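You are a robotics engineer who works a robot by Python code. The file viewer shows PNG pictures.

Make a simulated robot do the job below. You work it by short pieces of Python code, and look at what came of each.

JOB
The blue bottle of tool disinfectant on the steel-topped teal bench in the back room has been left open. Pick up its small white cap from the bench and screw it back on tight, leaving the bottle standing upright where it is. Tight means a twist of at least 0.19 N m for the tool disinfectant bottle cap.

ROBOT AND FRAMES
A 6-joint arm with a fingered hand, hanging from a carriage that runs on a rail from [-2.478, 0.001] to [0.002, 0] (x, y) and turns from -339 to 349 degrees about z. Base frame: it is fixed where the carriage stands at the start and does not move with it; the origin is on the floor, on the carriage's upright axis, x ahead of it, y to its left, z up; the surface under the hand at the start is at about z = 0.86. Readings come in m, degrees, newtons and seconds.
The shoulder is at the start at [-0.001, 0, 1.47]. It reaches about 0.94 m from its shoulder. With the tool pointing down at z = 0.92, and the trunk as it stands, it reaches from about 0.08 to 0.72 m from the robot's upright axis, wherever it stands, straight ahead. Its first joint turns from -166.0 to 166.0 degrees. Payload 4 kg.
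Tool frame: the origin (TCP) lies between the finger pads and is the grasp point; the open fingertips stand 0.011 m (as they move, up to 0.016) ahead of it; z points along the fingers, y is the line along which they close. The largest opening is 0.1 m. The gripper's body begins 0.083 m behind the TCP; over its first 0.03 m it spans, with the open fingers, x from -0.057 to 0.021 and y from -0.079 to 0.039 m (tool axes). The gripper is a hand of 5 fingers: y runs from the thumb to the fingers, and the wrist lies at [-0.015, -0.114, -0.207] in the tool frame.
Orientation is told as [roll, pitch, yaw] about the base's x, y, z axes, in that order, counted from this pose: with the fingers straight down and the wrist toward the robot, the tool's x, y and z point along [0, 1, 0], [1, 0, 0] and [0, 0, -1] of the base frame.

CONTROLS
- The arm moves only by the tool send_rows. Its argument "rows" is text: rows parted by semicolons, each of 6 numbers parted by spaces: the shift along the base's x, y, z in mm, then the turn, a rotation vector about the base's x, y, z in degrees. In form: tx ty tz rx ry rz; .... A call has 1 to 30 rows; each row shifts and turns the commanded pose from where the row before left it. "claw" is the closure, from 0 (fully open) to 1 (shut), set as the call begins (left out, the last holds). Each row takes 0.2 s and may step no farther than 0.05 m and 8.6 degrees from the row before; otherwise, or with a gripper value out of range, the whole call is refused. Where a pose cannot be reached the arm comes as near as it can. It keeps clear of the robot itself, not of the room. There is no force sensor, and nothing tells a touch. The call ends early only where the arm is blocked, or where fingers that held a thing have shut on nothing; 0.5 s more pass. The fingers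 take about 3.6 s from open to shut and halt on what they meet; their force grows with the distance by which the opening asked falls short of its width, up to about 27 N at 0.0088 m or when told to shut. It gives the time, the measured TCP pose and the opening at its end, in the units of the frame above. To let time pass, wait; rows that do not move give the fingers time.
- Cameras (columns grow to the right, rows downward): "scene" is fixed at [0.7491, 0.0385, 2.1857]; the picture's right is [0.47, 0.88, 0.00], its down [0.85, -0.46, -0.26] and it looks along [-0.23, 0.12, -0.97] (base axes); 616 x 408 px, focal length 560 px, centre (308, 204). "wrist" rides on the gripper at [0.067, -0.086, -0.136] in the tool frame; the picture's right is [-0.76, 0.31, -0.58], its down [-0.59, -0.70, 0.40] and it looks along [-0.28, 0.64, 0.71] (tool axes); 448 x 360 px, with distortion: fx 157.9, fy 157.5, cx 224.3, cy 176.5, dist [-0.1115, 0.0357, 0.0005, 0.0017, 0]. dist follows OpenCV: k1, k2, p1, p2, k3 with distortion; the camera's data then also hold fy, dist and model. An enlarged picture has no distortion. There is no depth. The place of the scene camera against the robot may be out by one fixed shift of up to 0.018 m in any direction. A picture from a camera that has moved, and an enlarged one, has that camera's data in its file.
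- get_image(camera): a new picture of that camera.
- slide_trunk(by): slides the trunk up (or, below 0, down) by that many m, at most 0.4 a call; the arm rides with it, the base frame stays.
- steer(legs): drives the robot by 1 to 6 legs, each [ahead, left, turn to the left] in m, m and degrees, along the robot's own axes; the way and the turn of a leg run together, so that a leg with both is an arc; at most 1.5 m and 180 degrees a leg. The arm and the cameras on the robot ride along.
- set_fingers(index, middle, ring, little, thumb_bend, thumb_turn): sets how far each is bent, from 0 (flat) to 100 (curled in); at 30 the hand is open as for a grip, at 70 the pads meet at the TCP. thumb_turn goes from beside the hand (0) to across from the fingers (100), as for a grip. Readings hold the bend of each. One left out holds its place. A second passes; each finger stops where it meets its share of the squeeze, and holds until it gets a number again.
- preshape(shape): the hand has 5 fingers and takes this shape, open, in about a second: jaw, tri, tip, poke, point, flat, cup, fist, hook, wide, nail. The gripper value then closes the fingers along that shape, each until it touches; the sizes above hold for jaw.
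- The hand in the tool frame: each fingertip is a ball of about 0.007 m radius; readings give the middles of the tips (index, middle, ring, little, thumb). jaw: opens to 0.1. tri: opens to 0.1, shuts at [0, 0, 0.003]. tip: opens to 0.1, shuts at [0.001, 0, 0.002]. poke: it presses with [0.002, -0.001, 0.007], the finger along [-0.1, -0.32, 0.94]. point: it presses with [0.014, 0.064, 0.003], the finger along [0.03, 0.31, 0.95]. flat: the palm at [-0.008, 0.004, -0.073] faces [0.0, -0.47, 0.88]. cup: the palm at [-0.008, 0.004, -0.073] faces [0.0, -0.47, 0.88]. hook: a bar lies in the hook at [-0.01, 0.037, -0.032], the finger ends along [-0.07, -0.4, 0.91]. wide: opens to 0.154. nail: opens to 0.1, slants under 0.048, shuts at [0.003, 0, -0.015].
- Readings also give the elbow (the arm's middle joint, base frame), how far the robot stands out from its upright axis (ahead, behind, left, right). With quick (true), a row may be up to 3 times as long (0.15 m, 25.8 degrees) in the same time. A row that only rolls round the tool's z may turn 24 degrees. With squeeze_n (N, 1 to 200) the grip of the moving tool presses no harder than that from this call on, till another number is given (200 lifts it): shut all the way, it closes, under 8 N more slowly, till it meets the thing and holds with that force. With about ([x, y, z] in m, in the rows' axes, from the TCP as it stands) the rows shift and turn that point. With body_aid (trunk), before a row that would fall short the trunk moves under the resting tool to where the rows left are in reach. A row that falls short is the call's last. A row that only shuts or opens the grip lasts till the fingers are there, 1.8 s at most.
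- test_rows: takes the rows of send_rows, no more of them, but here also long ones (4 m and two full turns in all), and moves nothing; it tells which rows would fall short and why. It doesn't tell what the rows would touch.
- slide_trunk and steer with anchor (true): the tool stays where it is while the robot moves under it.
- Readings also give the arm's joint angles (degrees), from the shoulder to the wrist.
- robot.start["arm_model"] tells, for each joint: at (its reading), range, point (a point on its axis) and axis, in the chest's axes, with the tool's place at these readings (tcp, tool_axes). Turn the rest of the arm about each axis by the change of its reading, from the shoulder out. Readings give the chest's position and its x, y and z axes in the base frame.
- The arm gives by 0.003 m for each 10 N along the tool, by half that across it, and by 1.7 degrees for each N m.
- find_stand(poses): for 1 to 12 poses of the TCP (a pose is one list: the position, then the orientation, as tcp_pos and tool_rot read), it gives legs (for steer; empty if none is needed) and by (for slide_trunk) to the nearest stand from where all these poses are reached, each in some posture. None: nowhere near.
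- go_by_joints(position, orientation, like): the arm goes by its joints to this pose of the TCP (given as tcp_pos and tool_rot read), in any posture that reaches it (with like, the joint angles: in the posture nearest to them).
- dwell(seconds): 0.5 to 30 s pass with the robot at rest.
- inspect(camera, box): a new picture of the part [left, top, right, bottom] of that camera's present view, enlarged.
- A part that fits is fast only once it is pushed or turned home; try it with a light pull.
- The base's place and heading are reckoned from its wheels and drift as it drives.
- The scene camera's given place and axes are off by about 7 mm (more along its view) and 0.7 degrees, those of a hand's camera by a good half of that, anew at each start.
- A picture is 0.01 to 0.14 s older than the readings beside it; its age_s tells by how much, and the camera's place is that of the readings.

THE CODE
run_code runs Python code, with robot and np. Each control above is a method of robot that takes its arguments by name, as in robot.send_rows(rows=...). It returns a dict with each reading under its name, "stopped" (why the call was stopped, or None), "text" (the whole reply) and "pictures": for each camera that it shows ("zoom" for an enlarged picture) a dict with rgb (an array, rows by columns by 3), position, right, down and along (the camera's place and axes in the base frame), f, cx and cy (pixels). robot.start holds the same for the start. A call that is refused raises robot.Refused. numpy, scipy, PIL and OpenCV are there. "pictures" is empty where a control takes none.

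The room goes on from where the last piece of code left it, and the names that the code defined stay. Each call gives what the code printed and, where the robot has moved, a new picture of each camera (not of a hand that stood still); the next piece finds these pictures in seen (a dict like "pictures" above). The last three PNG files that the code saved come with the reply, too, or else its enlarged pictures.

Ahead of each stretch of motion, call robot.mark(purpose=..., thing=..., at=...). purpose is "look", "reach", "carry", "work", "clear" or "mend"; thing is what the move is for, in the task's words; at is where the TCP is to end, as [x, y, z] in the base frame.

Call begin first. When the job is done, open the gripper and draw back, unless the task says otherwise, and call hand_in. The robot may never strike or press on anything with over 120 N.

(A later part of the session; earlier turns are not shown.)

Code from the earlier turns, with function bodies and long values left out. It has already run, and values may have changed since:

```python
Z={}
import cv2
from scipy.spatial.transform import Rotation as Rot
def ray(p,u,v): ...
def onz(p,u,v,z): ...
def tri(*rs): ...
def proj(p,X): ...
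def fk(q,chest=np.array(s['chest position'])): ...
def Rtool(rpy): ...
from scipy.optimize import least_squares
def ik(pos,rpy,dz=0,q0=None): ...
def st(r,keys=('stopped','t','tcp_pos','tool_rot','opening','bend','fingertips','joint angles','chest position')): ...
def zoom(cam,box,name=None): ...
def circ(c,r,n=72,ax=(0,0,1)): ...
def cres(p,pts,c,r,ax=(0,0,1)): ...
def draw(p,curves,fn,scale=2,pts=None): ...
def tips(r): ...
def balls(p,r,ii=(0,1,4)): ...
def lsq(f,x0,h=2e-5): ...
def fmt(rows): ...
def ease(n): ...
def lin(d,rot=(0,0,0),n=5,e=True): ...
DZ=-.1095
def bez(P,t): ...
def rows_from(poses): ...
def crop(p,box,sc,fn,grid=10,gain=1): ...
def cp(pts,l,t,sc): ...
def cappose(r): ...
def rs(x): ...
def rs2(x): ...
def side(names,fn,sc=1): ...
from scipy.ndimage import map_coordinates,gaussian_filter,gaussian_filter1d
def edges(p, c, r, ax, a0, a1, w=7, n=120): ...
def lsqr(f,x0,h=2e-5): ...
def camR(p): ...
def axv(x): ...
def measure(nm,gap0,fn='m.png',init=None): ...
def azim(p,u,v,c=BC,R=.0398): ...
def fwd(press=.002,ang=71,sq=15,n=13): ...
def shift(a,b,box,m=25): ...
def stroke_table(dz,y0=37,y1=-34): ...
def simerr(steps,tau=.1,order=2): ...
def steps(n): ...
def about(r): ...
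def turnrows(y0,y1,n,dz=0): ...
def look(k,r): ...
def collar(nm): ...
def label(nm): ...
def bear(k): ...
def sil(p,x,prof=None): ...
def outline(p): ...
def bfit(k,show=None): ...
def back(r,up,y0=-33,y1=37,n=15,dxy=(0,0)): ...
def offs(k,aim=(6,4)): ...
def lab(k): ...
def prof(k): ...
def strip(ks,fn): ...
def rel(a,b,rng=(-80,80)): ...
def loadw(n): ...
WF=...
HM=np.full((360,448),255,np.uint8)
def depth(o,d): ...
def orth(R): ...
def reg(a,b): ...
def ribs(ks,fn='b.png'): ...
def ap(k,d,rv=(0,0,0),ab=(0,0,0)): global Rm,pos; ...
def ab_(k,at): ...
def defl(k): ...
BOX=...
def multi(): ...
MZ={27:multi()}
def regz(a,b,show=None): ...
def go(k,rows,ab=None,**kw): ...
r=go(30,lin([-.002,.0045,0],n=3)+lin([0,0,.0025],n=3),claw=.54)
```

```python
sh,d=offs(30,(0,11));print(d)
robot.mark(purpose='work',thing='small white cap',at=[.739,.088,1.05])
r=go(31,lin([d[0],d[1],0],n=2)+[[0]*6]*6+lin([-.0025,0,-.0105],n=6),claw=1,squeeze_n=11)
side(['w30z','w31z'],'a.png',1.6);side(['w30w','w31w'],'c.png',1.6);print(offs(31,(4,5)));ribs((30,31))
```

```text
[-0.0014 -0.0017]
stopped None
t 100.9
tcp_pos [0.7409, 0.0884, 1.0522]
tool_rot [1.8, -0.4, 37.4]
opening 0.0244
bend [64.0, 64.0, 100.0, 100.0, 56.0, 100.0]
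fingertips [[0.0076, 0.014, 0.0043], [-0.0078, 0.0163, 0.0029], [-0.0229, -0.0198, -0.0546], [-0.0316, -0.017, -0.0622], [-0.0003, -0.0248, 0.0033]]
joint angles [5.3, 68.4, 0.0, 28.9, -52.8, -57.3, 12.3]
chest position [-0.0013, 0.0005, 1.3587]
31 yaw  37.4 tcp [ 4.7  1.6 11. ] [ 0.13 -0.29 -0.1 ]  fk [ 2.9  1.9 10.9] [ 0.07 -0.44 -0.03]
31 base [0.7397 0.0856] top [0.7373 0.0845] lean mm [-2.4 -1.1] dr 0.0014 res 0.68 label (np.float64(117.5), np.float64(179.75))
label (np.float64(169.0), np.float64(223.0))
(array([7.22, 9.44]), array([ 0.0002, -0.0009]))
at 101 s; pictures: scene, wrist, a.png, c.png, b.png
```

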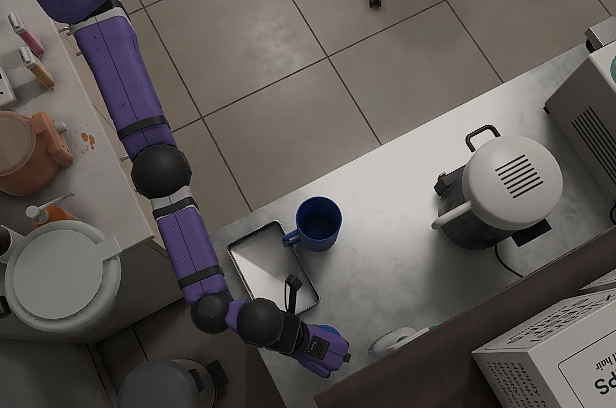

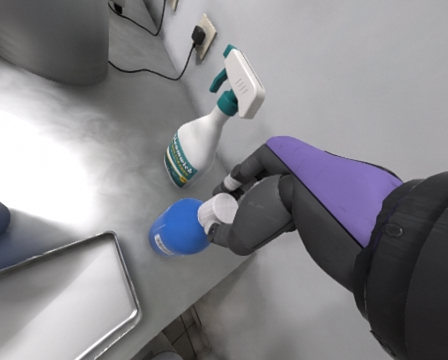

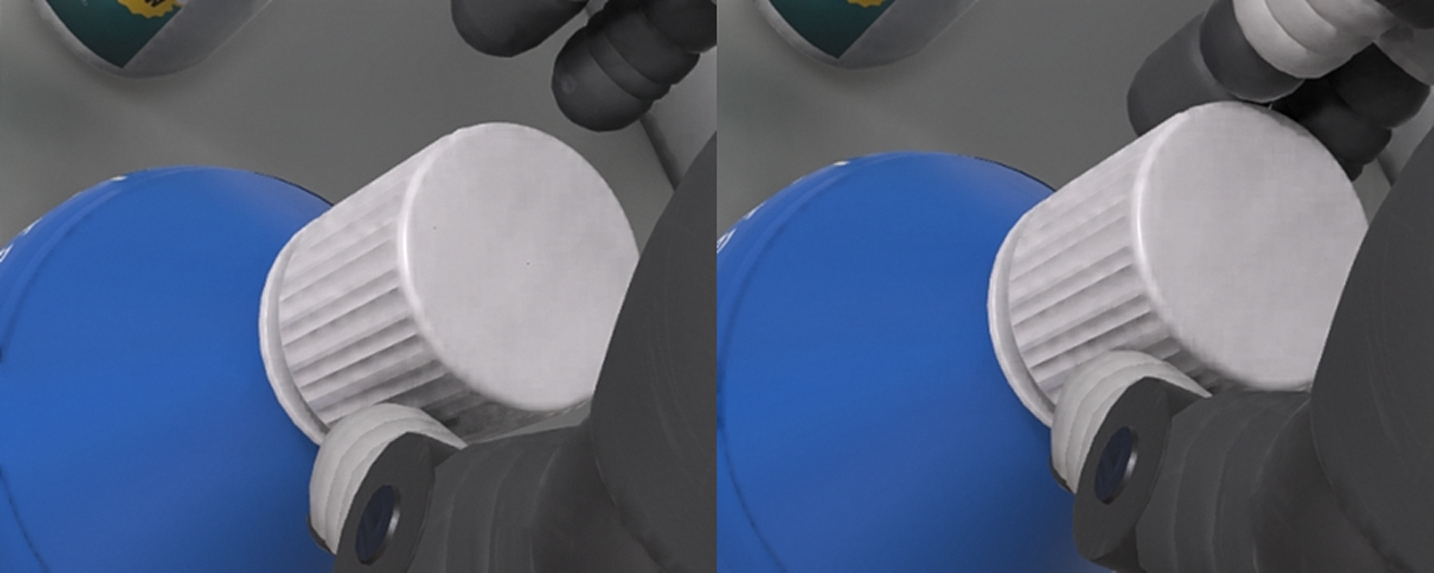

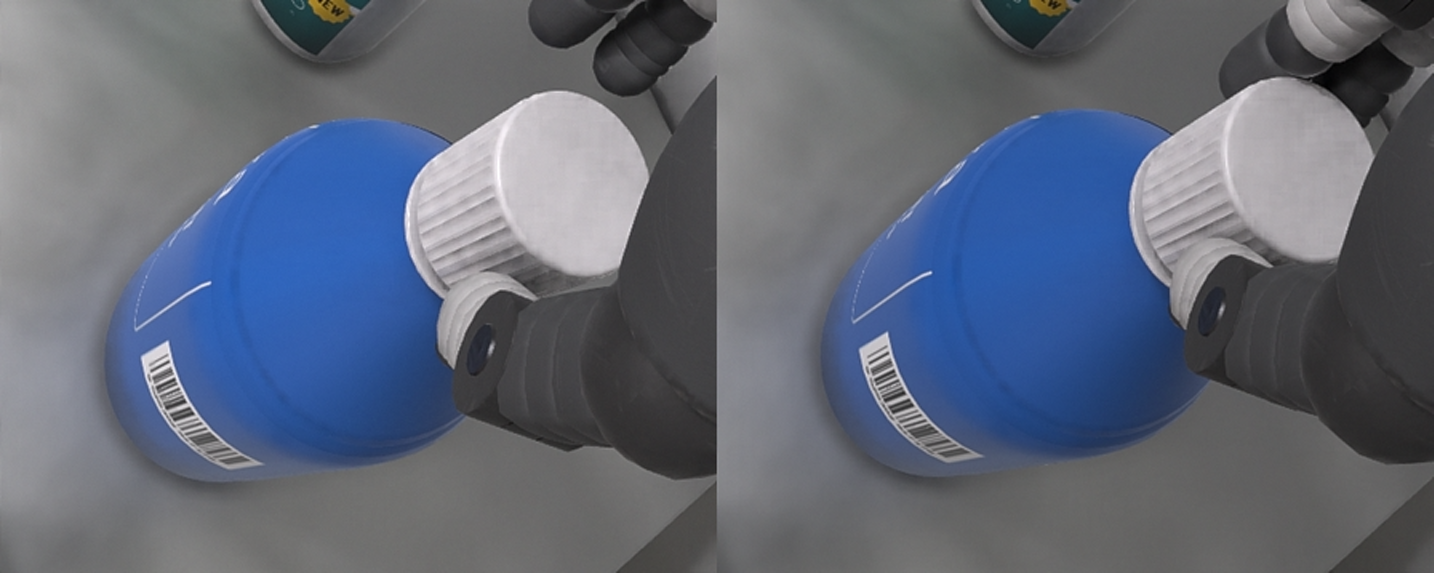

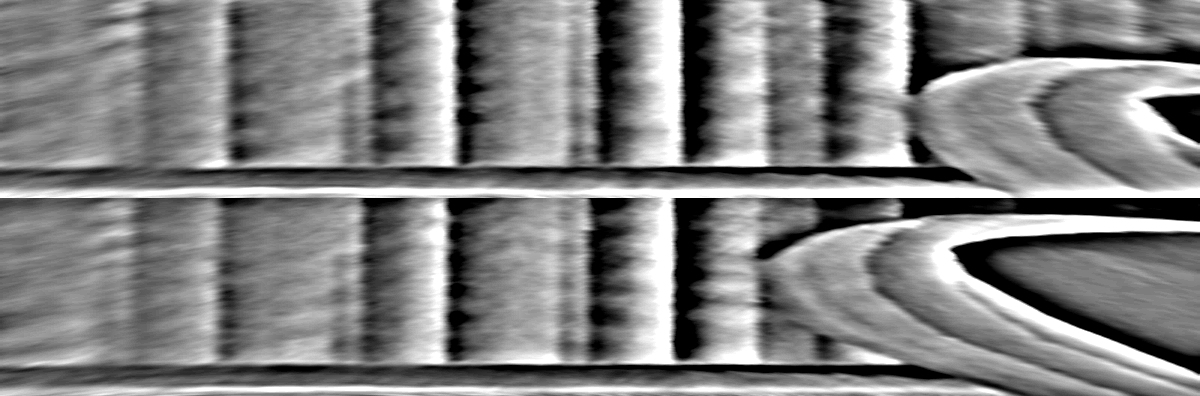

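```python
def capang(k,px):
    p=Z['w%dz'%k];c=collar('w%dz'%k);v=p['position'][:2]-c;va=np.degrees(np.arctan2(v[1],v[0]))%360
    return round(va+px/12-50-lab(k)[0]-27.3,2)
print(capang(28,868),capang(30,910),capang(31,902))
AT=np.array([-.0022,-.0032,0])
r=go(32,turnrows(37,8,14,-.005),about(r))
side(['w31z','w32z'],'a.png',1.6);side(['w31w','w32w'],'c.png',1.6);ribs((31,32))
```

```text
8.32 9.25 9.21
stopped None
t 104.3
tcp_pos [0.7418, 0.0875, 1.0494]
tool_rot [1.7, -0.6, 8.7]
opening 0.0255
bend [65.0, 64.0, 100.0, 100.0, 58.0, 100.0]
fingertips [[0.0073, 0.0129, 0.0028], [-0.0087, 0.0162, 0.003], [-0.0232, -0.0189, -0.0552], [-0.0316, -0.017, -0.0622], [-0.0006, -0.0246, 0.0014]]
joint angles [-1.7, 53.0, 0.0, 59.6, -21.5, -74.3, 16.2]
chest position [-0.0008, 0.0004, 1.3586]
32 yaw   8.7 tcp [ 4.   1.7 13.2] [-0.1  -0.53  0.2 ]  fk [ 3.   0.6 13.1] [-0.05 -0.52  0.26]
32 base [0.7385 0.0834] top [0.7376 0.0835] lean mm [-0.9  0. ] dr 0.0007 res 0.48 label (np.float64(88.0), np.float64(179.75))
label (np.float64(146.25), np.float64(201.25))
at 104 s; pictures: scene, wrist, a.png, c.png, b.png
```

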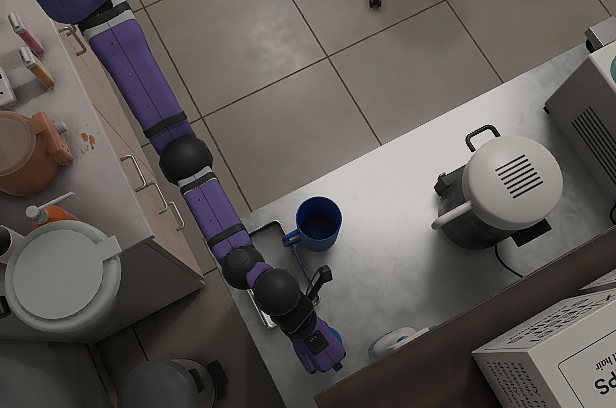

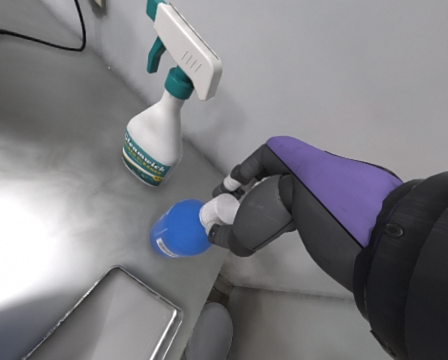

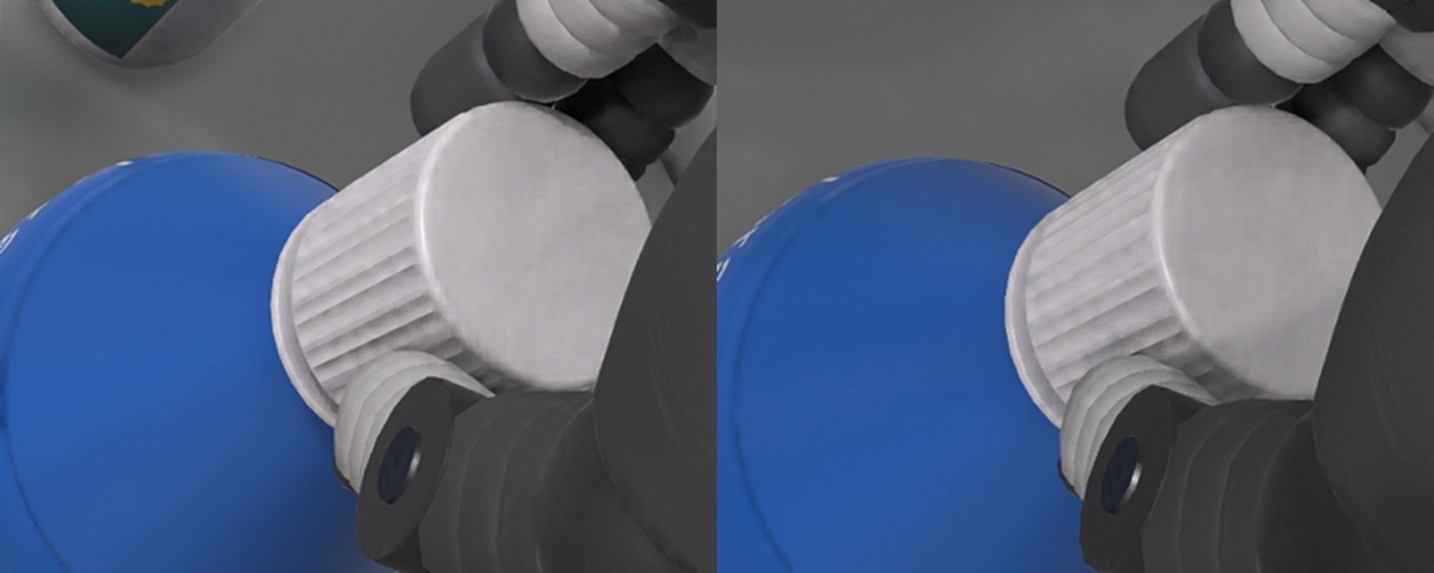

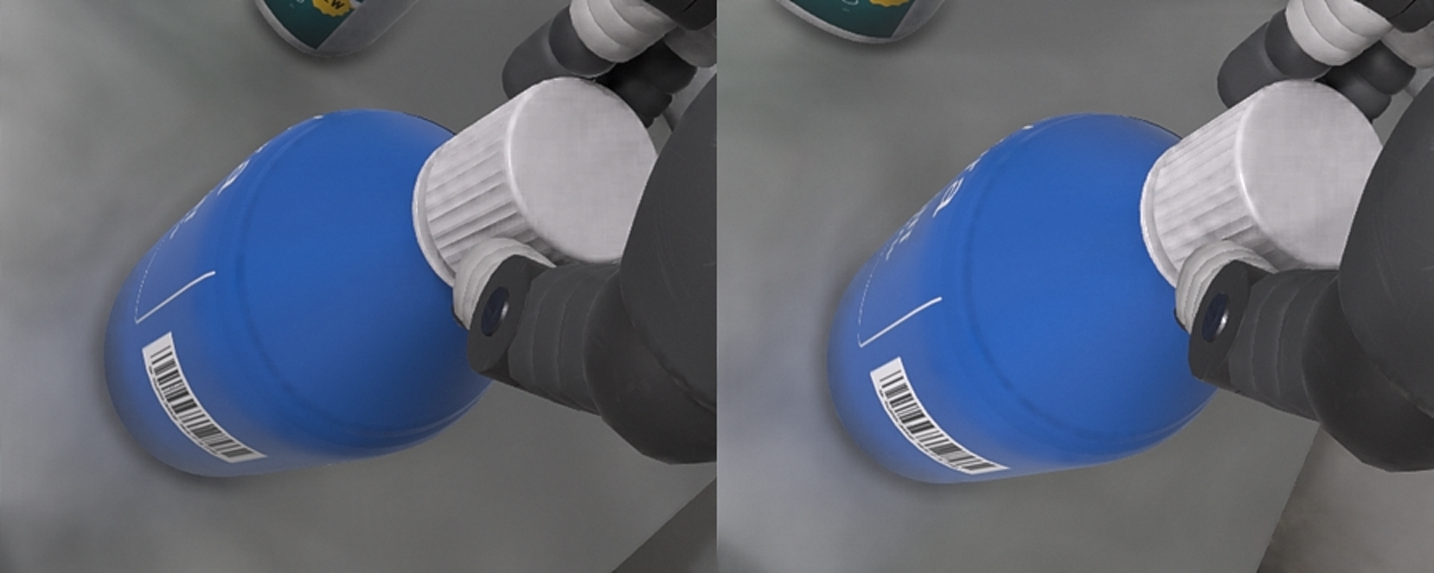

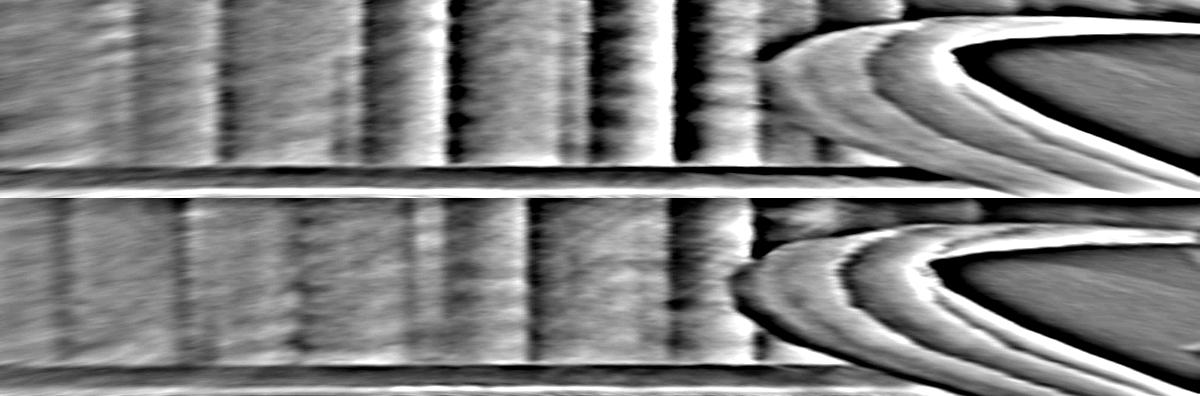

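```python
print(capang(32,753+227))
AT=np.array([-.0035,-.0035,0])
robot.mark(purpose='work',thing='small white cap',at=[.742,.086,1.047])
r=go(33,[[0]*6]*3+lin([-.0018,0,-.0085],n=5)+turnrows(8,-14,14),about(r),claw=1,squeeze_n=23)
side(['w32z','w33z'],'a.png',1.6);side(['w32w','w33w'],'c.png',1.6);ribs((31,32,33))
```

```text
9.09
stopped None
t 109.0
tcp_pos [0.7441, 0.0872, 1.0481]
tool_rot [2.3, -0.9, -13.1]
opening 0.0236
bend [67.0, 62.0, 100.0, 100.0, 58.0, 100.0]
fingertips [[0.0095, 0.0112, 0.0028], [-0.0104, 0.0171, 0.0029], [-0.0232, -0.0189, -0.0552], [-0.0316, -0.017, -0.0622], [-0.0069, -0.0224, 0.001]]
joint angles [-13.2, 55.7, 0.0, 54.4, 43.3, -69.2, -19.0]
chest position [-0.0004, 0.0008, 1.358]
33 yaw -13.1 tcp [ 6.8  2.8 20.4] [ 0.23 -0.88  0.41]  fk [ 5.8  3.7 17.8] [ 0.13 -0.81  0.5 ]
33 base [0.7411 0.0841] top [0.7415 0.0835] lean mm [ 0.3 -0.6] dr 0.0005 res 0.65 label (np.float64(71.25), np.float64(179.75))
label (np.float64(136.5), np.float64(192.5))
at 109 s; pictures: scene, wrist, a.png, c.png, b.png
```

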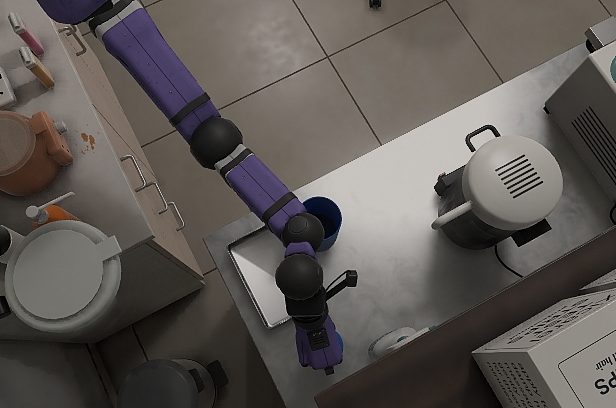

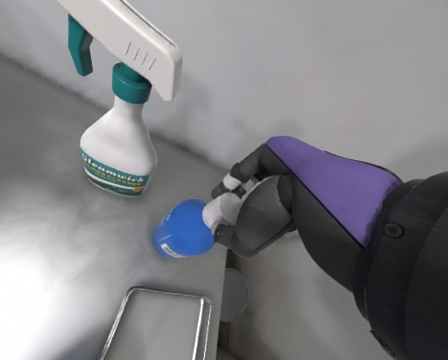

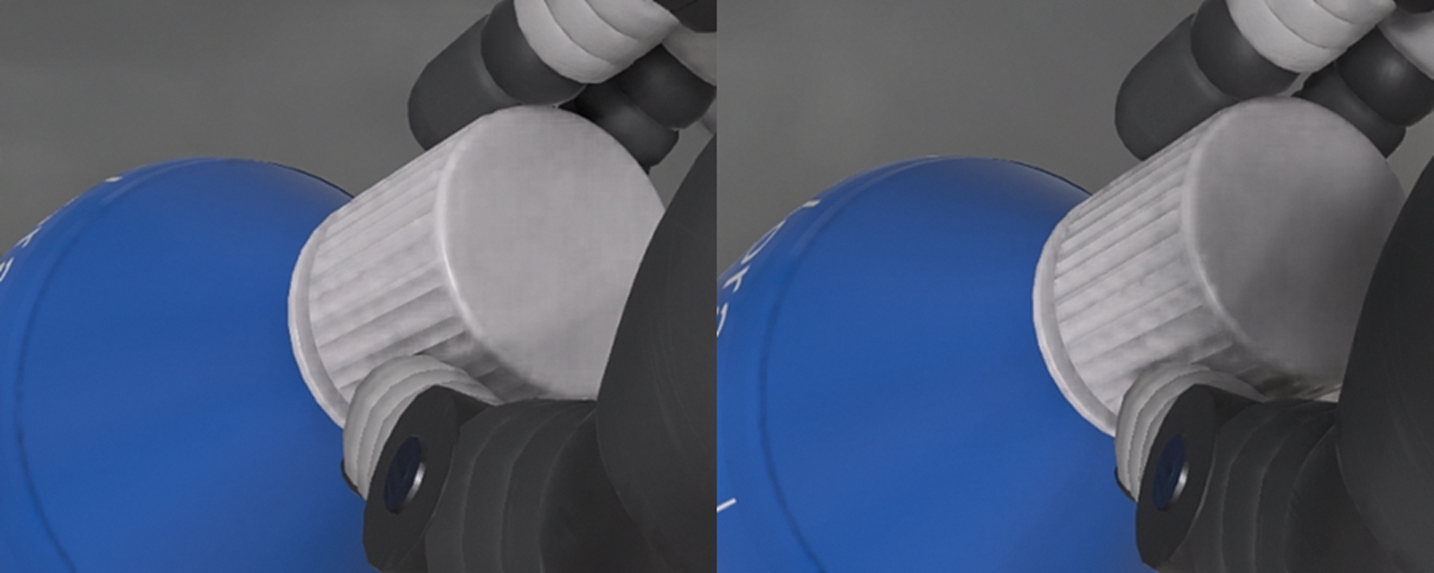

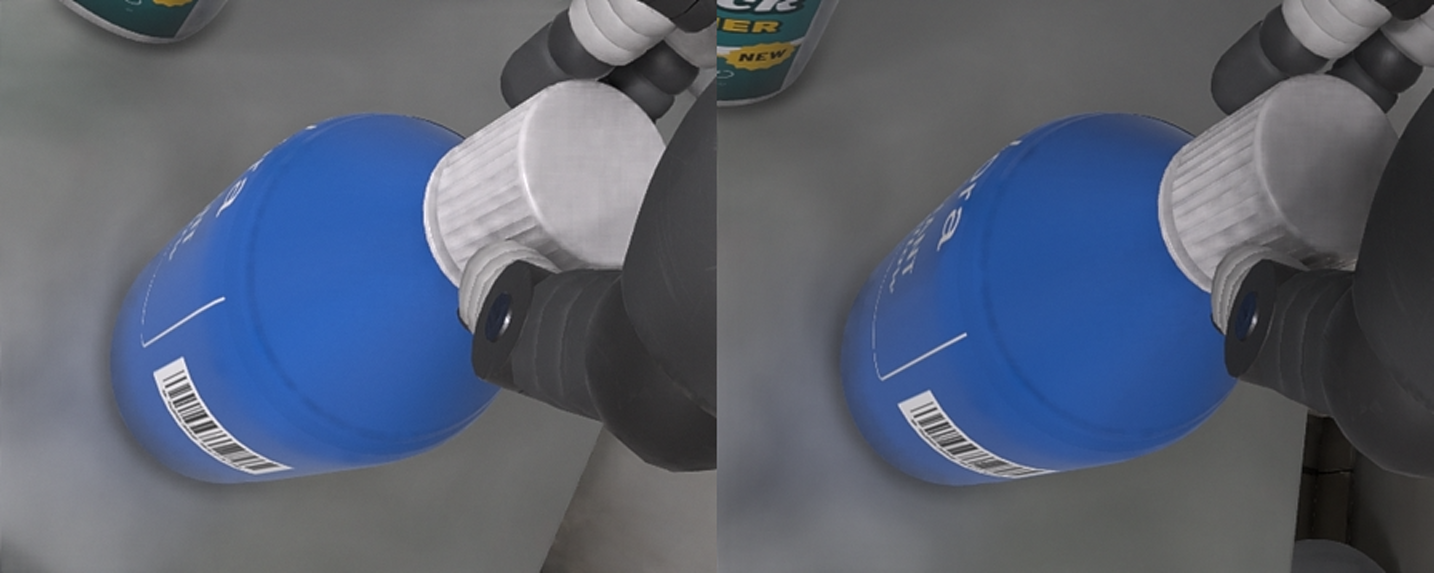

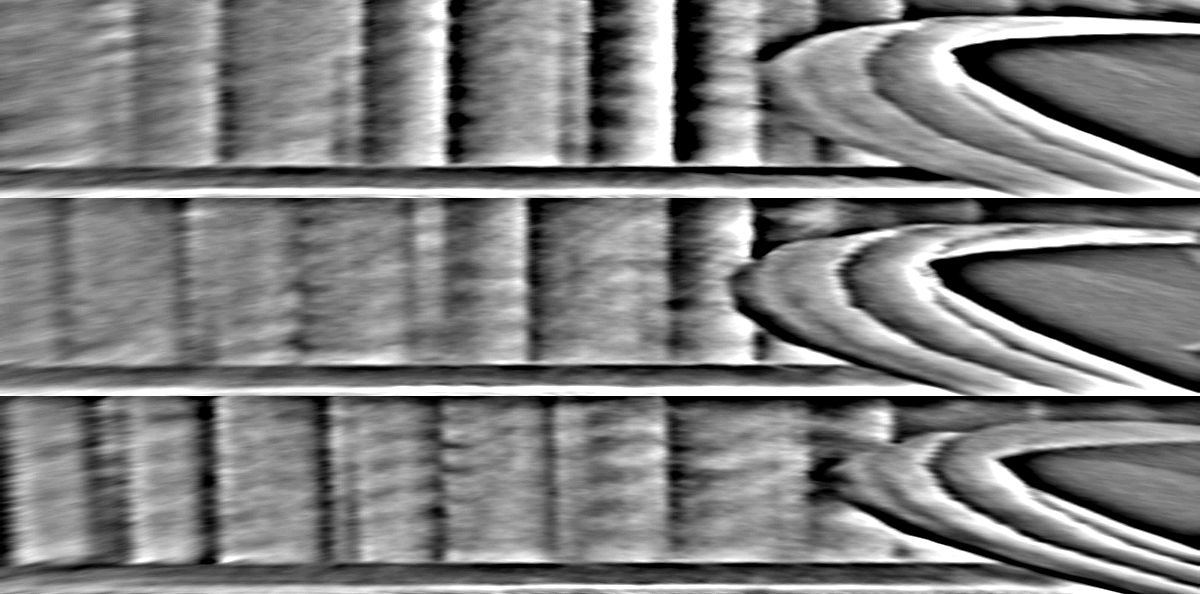

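```python
print(capang(33,893+227))
AT=np.array([-.0055,-.003,0])
r=go(34,turnrows(-14,-24,8),about(r))
side(['w33z','w34z'],'a.png',1.6);side(['w33w','w34w'],'c.png',1.6);ribs((32,33,34))
```

```text
9.07
stopped None
t 111.0
tcp_pos [0.7456, 0.0855, 1.0486]
tool_rot [2.3, -1.0, -23.3]
opening 0.0239
bend [67.0, 62.0, 100.0, 100.0, 58.0, 100.0]
fingertips [[0.0095, 0.0112, 0.0028], [-0.0103, 0.0174, 0.0033], [-0.0232, -0.0189, -0.0552], [-0.0316, -0.017, -0.0622], [-0.0078, -0.0223, 0.0003]]
joint angles [-15.7, 59.8, 0.0, 46.4, 54.6, -63.6, -18.2]
chest position [-0.0004, 0.0006, 1.3579]
34 yaw -23.3 tcp [ 7.6  1.9 20.9] [ 0.03 -1.    0.21]  fk [ 5.4  1.7 17.9] [-0.07 -0.88  0.32]
34 base [0.742  0.0805] top [0.742  0.0799] lean mm [-0.1 -0.6] dr 0.0007 res 0.61 label (np.float64(64.25), np.float64(179.75))
label (np.float64(129.25), np.float64(182.75))
at 111 s; pictures: scene, wrist, a.png, c.png, b.png
```

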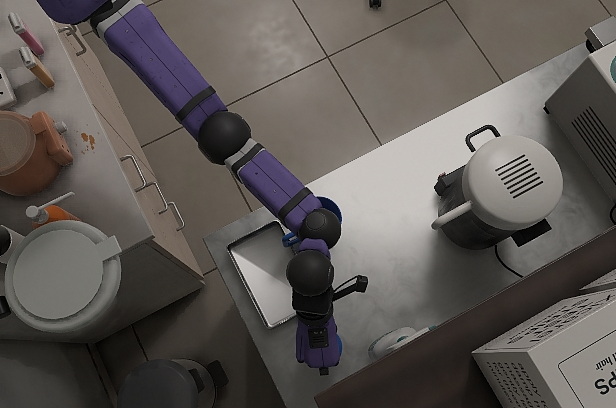

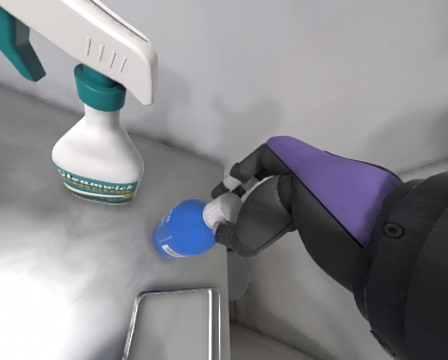

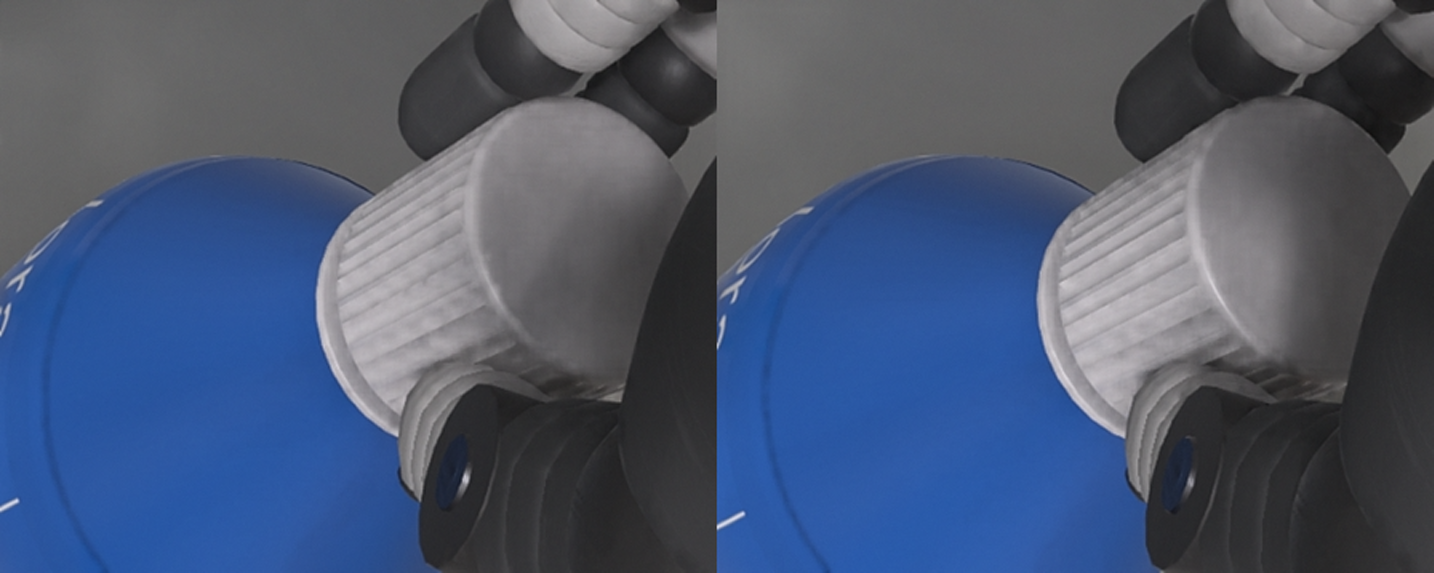

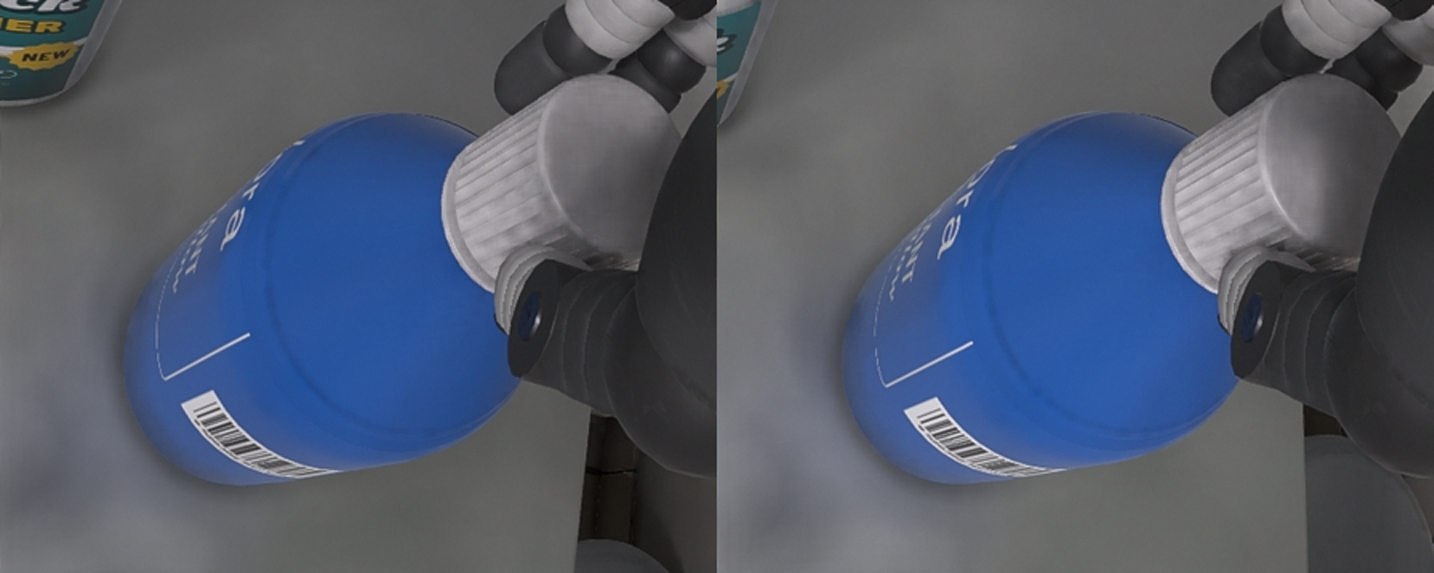

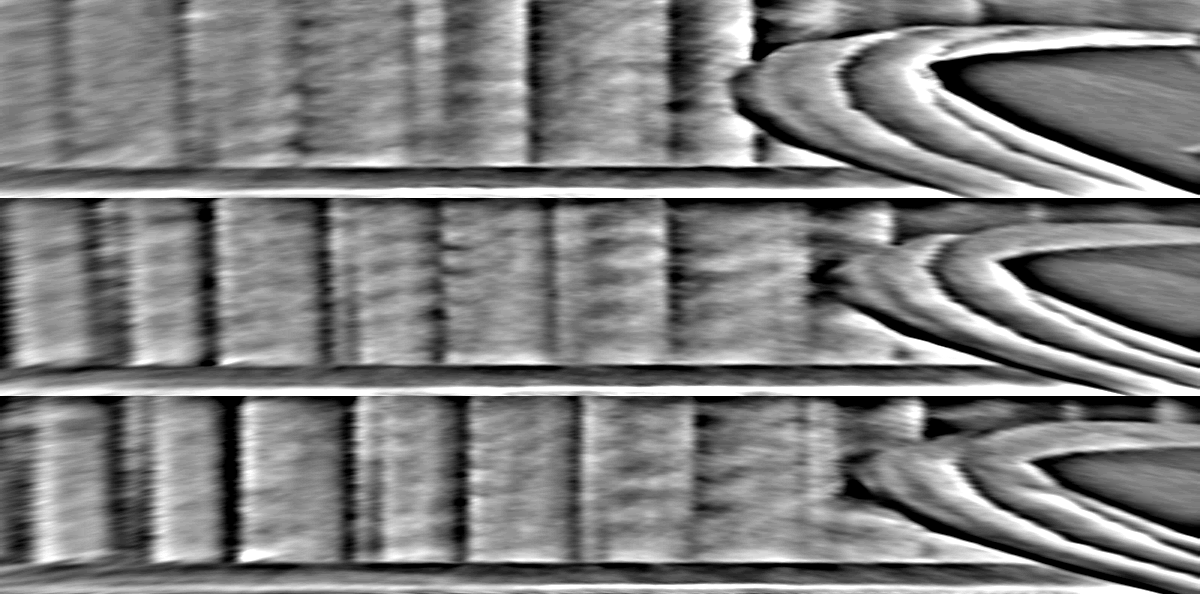

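```python
print(capang(34,922+227))
r=go(35,turnrows(-24,-34,7),about(r))
side(['w34z','w35z'],'a.png',1.6);side(['w34w','w35w'],'c.png',1.6);ribs((27,33,34,35))
MZ[35]=multi()
```

```text
8.77
stopped None
t 112.8
tcp_pos [0.7465, 0.0844, 1.0485]
tool_rot [2.2, -1.0, -32.9]
opening 0.0237
bend [68.0, 62.0, 100.0, 100.0, 58.0, 100.0]
fingertips [[0.0084, 0.0095, 0.0035], [-0.0103, 0.0174, 0.0033], [-0.0232, -0.0189, -0.0552], [-0.0316, -0.017, -0.0622], [-0.01, -0.0215, 0.0003]]
joint angles [-17.5, 65.0, 0.0, 35.2, 59.6, -58.2, -11.0]
chest position [-0.0005, 0.0005, 1.3579]
35 yaw -32.9 tcp [ 7.9  1.7 20.8] [-0.23 -0.94  0.6 ]  fk [ 5.4  2.2 17.2] [-0.22 -0.75  0.54]
35 base [0.7417 0.0797] top [0.742  0.0793] lean mm [ 0.3 -0.4] dr 0.0008 res 0.62 label (np.float64(52.5), np.float64(172.25))
label (np.float64(125.25), np.float64(172.25))
at 113 s; pictures: scene, wrist, a.png, c.png, b.png
```

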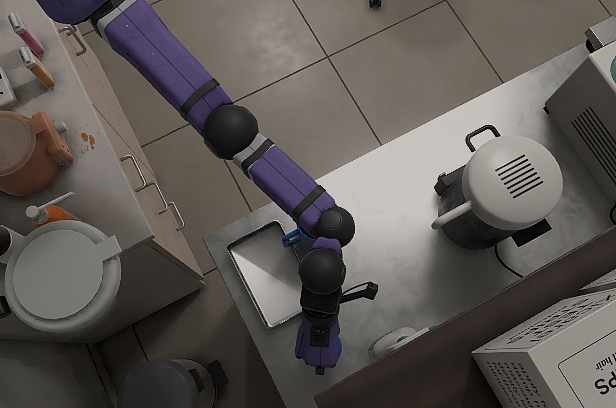

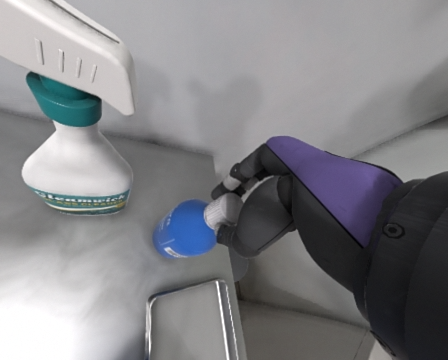

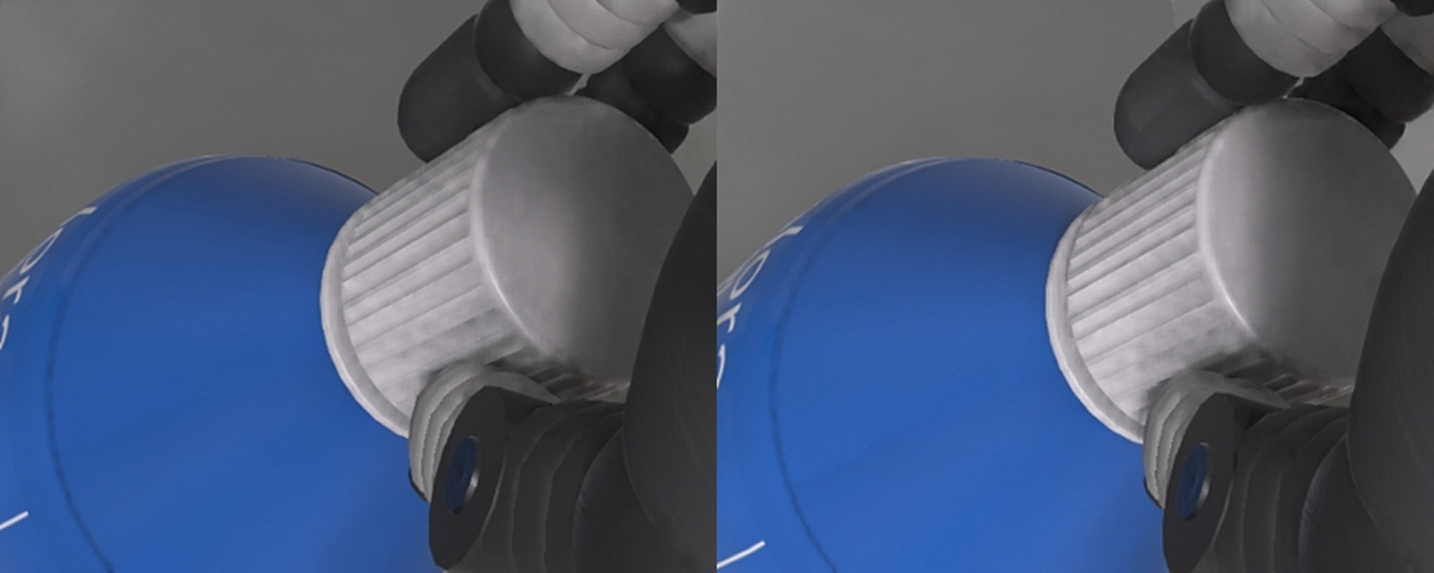

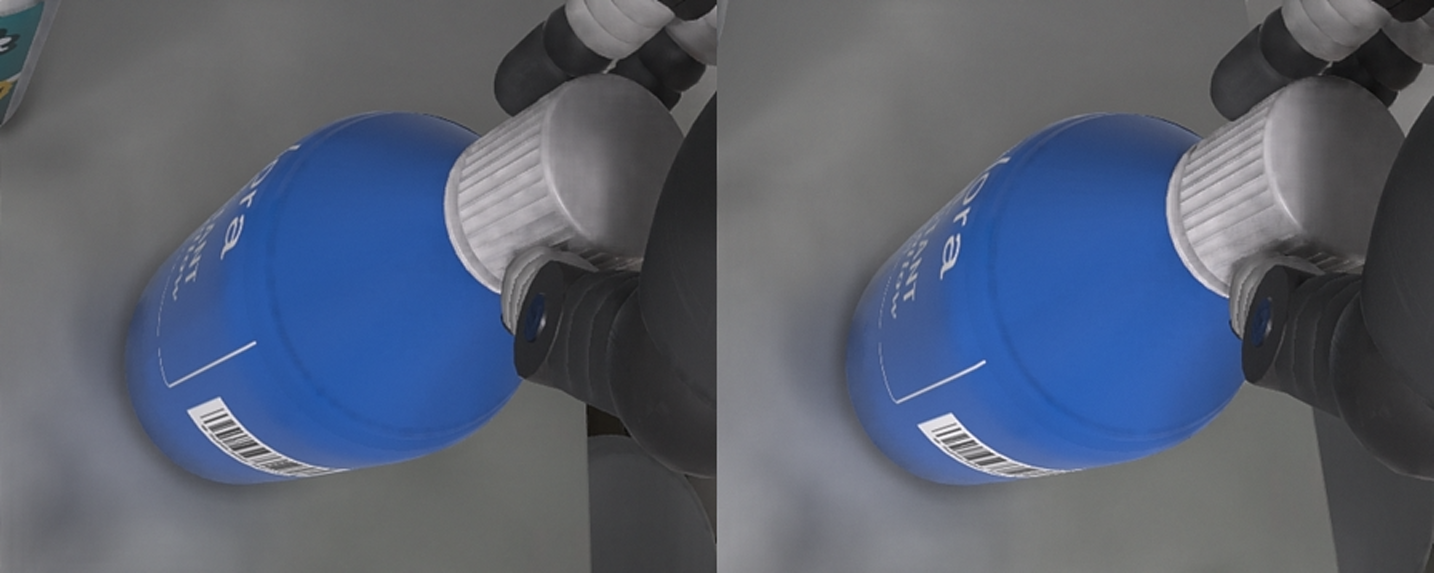

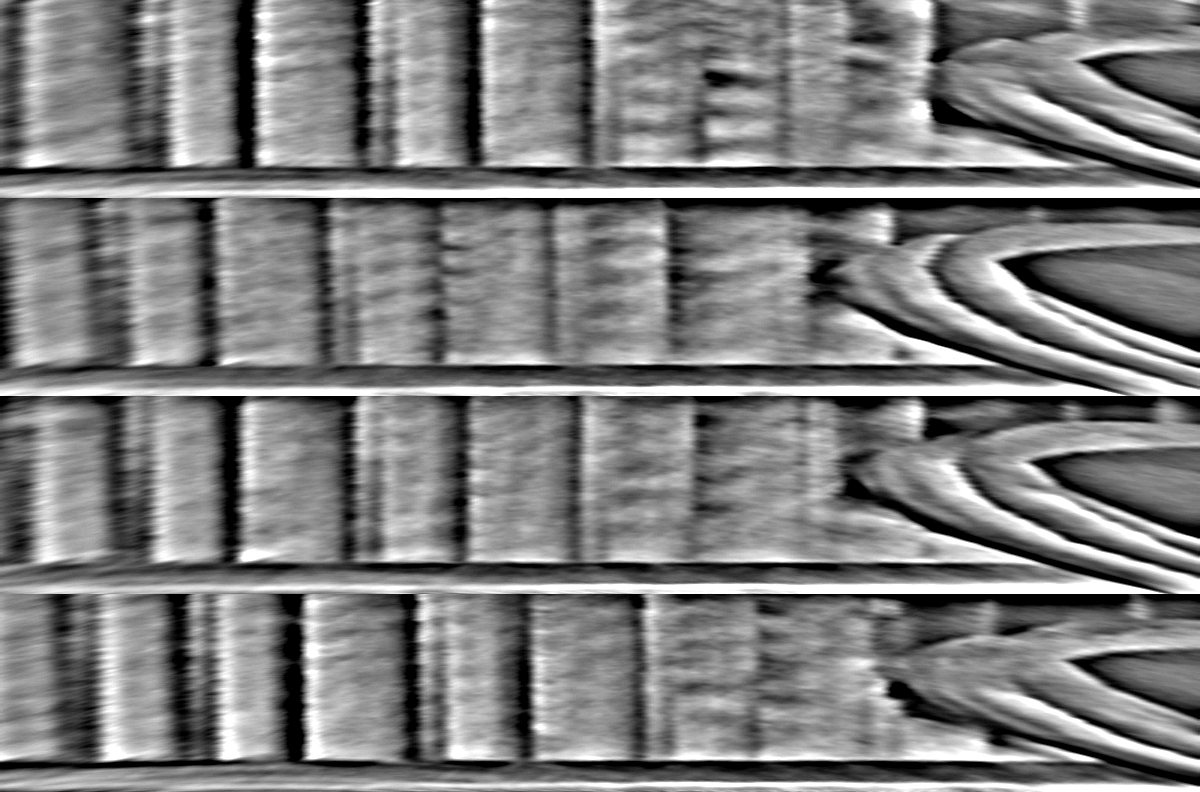

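```python
print(capang(35,986+227))
robot.mark(purpose='clear',thing='small white cap',at=[.744,.083,1.05])
r=go(36,lin([.0055,0,.0185],n=7))
MZ[36]=multi();regz(35,36)
side(['w35z','w36z'],'a.png',1.6);side(['w35w','w36w'],'c.png',1.6);ribs((35,36))
```

```text
7.76
stopped None
t 114.6
tcp_pos [0.745, 0.0841, 1.0501]
tool_rot [2.0, -0.1, -33.5]
opening 0.0223
bend [67.0, 61.0, 100.0, 100.0, 58.0, 100.0]
fingertips [[0.0092, 0.0118, 0.0034], [-0.0082, 0.018, 0.0039], [-0.0224, -0.0189, -0.0554], [-0.0321, -0.0169, -0.0627], [-0.006, -0.0226, 0.0021]]
joint angles [-17.4, 66.9, 0.0, 32.2, 59.1, -58.2, -9.8]
chest position [-0.0018, 0.0003, 1.3587]
36 yaw -33.5 tcp [0.9 1.4 3.9] [ 0.1  -0.08  0.  ]  fk [0.4 2.4 4.3] [-0.01 -0.1  -0.02]
36 base [0.7415 0.0818] top [0.7412 0.0814] lean mm [-0.3 -0.3] dr 0.0008 res 0.68 label (np.float64(49.75), np.float64(171.5))
label (np.float64(114.75), np.float64(171.5))
35 -> 36 n [18, 38, 15, 5, 8] rot deg [ 0.219  0.735 -0.672] +-0.032 cam mm [1.82 0.06 2.84] res 0.41
at 115 s; pictures: scene, wrist, a.png, c.png, b.png
```

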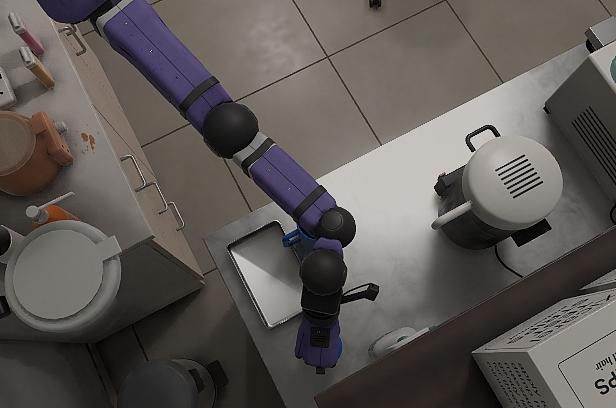

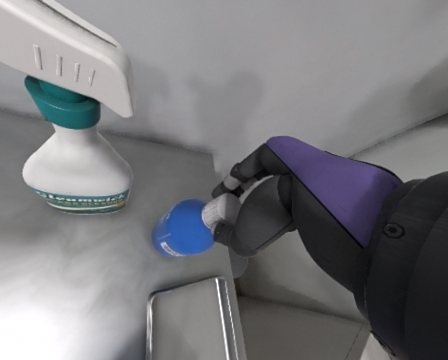

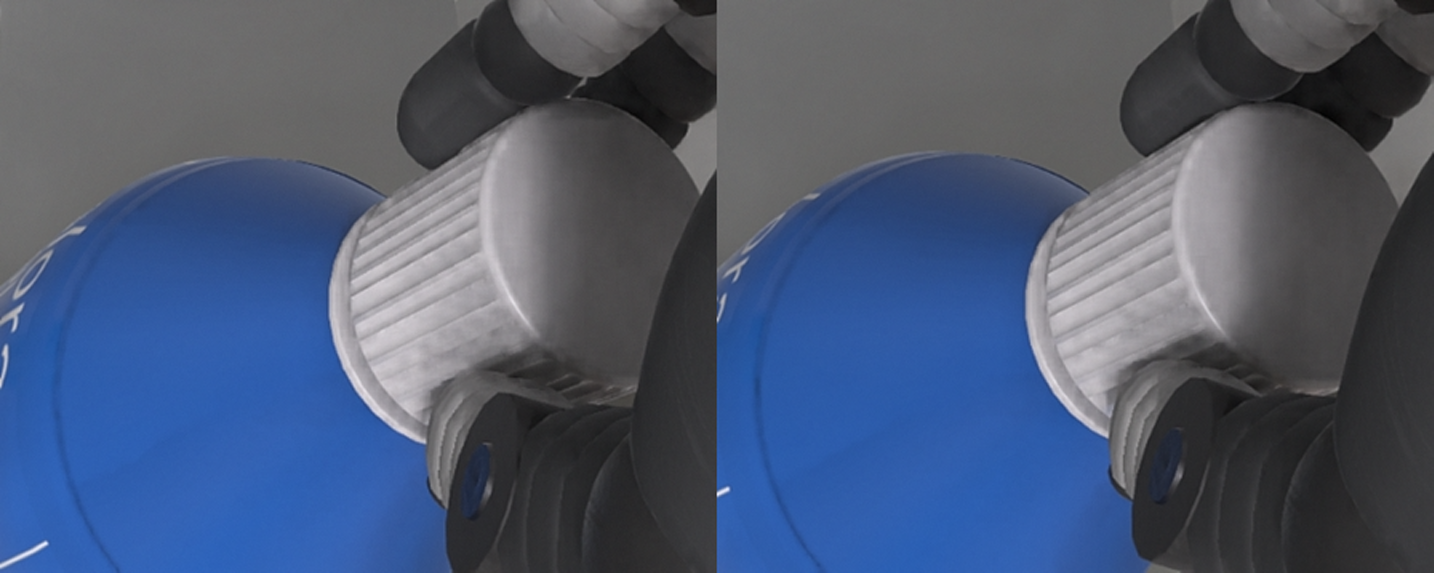

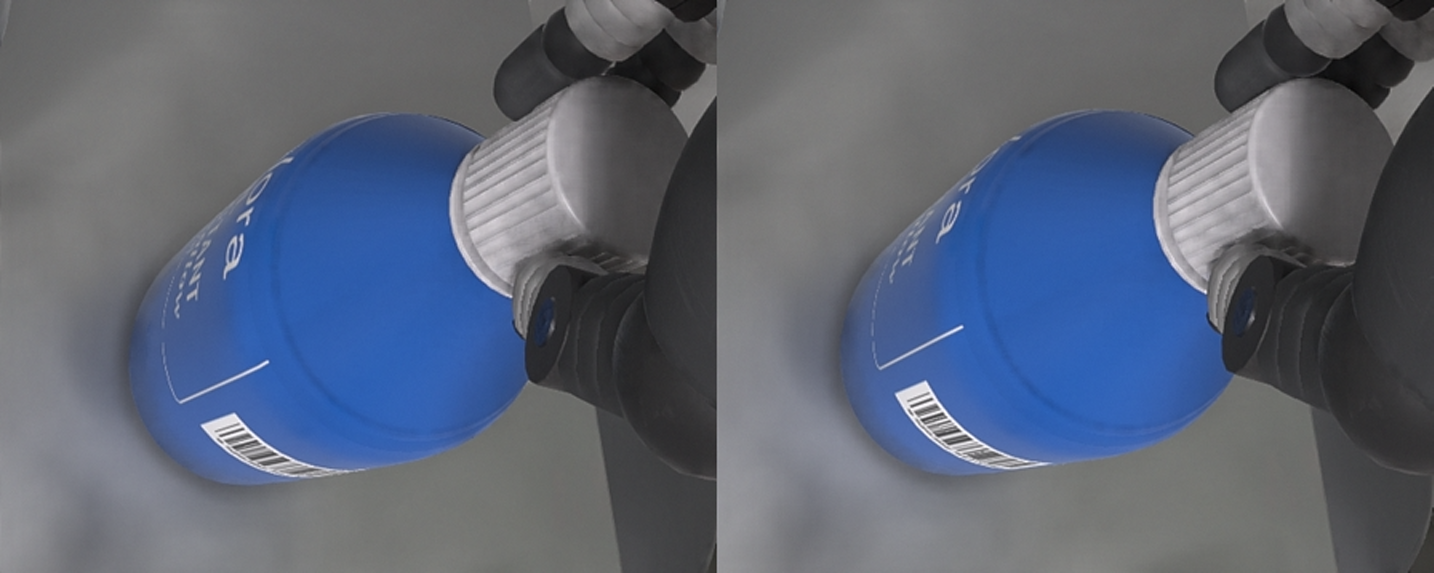

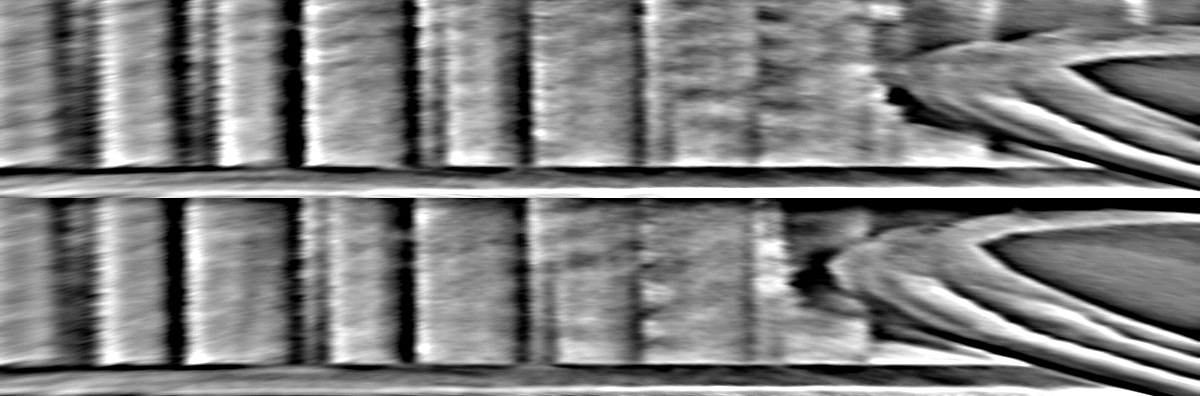

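```python
print(capang(36,868+227))
P=[[.745,.084,1.05,2,0,-33.5],[.745,.084,1.12,2,0,-33.5],[.72,.08,1.16,0,-15,-5],[.60,.07,1.19,0,-32,4]]
poses=[bez(P,t) for t in np.r_[0,np.cumsum(ease(16))]];q=np.array(r['joint angles'])
for p in poses[::2]:
    q,e,el=ik(p[:3],p[3:],DZ,q);print(p.round(3),q.round(0),round(e,4))
rw=rows_from(poses);tt=robot.test_rows(rows=fmt(rw))['text'];print(tt)
assert tt.startswith('every row')
robot.mark(purpose='clear',thing='small white cap',at=[.60,.07,1.19])
r=robot.send_rows(rows=fmt([[0,0,.4,0,0,0]]*6+rw),claw=0,squeeze_n=200);st(r)
zoom('scene',[285,310,375,390],'s_end')
g=robot.get_image(camera='wrist')['pictures']['wrist'];u,v=proj(g,[.742,.082,.98])[0]
zoom('wrist',[int(u-70),int(v-56),int(u+70),int(v+56)],'w_end')
```

```text
7.43
[  0.745   0.084   1.05    2.      0.    -33.5  ] [-17.  67.   0.  32.  59. -58. -10.] 0.0
[  0.745   0.084   1.059   1.989  -0.082 -33.346] [-17.  67.   0.  33.  60. -59. -11.] 0.0
[  0.743   0.084   1.081   1.869  -1.049 -31.596] [-18.  67.   0.  37.  64. -60. -18.] 0.0
[  0.735   0.083   1.108   1.526  -4.093 -26.461] [-18.  65.   0.  48.  71. -62. -31.] 0.0
[  0.718   0.081   1.135   1.     -9.625 -18.125] [-18.  59.   0.  66.  77. -64. -48.] 0.0
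[  0.688   0.078   1.158   0.474 -16.876  -8.879] [-18.  51.   0.  86.  80. -69. -62.] 0.0
[  0.65    0.074   1.175   0.131 -24.227  -1.464] [-17.  44.   0. 103.  79. -73. -70.] 0.0
[  0.615   0.071   1.186   0.011 -29.821   2.736] [-17.  37.   0. 116.  76. -77. -70.] 0.0
[  0.6    0.07   1.19   0.   -32.     4.  ] [-17.  34.   0. 120.  71. -78. -66.] 0.0
every row is in reach
fingertips at the last pose, as now bent (base frame): [[0.611, 0.079, 1.193], [0.618, 0.063, 1.195], [0.556, 0.045, 1.226], [0.554, 0.034, 1.234], [0.582, 0.062, 1.175]]
stopped None
t 120.8
tcp_pos [0.5999, 0.0709, 1.1914]
tool_rot [0.0, -32.4, 4.0]
opening 0.0996
bend [30.0, 30.0, 94.0, 96.0, 28.0, 98.0]
fingertips [[0.0092, 0.0554, 0.0003], [-0.0073, 0.0576, 0.0037], [-0.0245, -0.0162, -0.0412], [-0.0338, -0.0163, -0.0492], [-0.0002, -0.0586, 0.0027]]
joint angles [-16.7, 34.4, 0.0, 120.5, 72.2, -77.4, -67.3]
chest position [-0.0018, 0.0003, 1.3589]
at 121 s; pictures: scene, wrist, 196_zoom.png, 198_zoom.png
```

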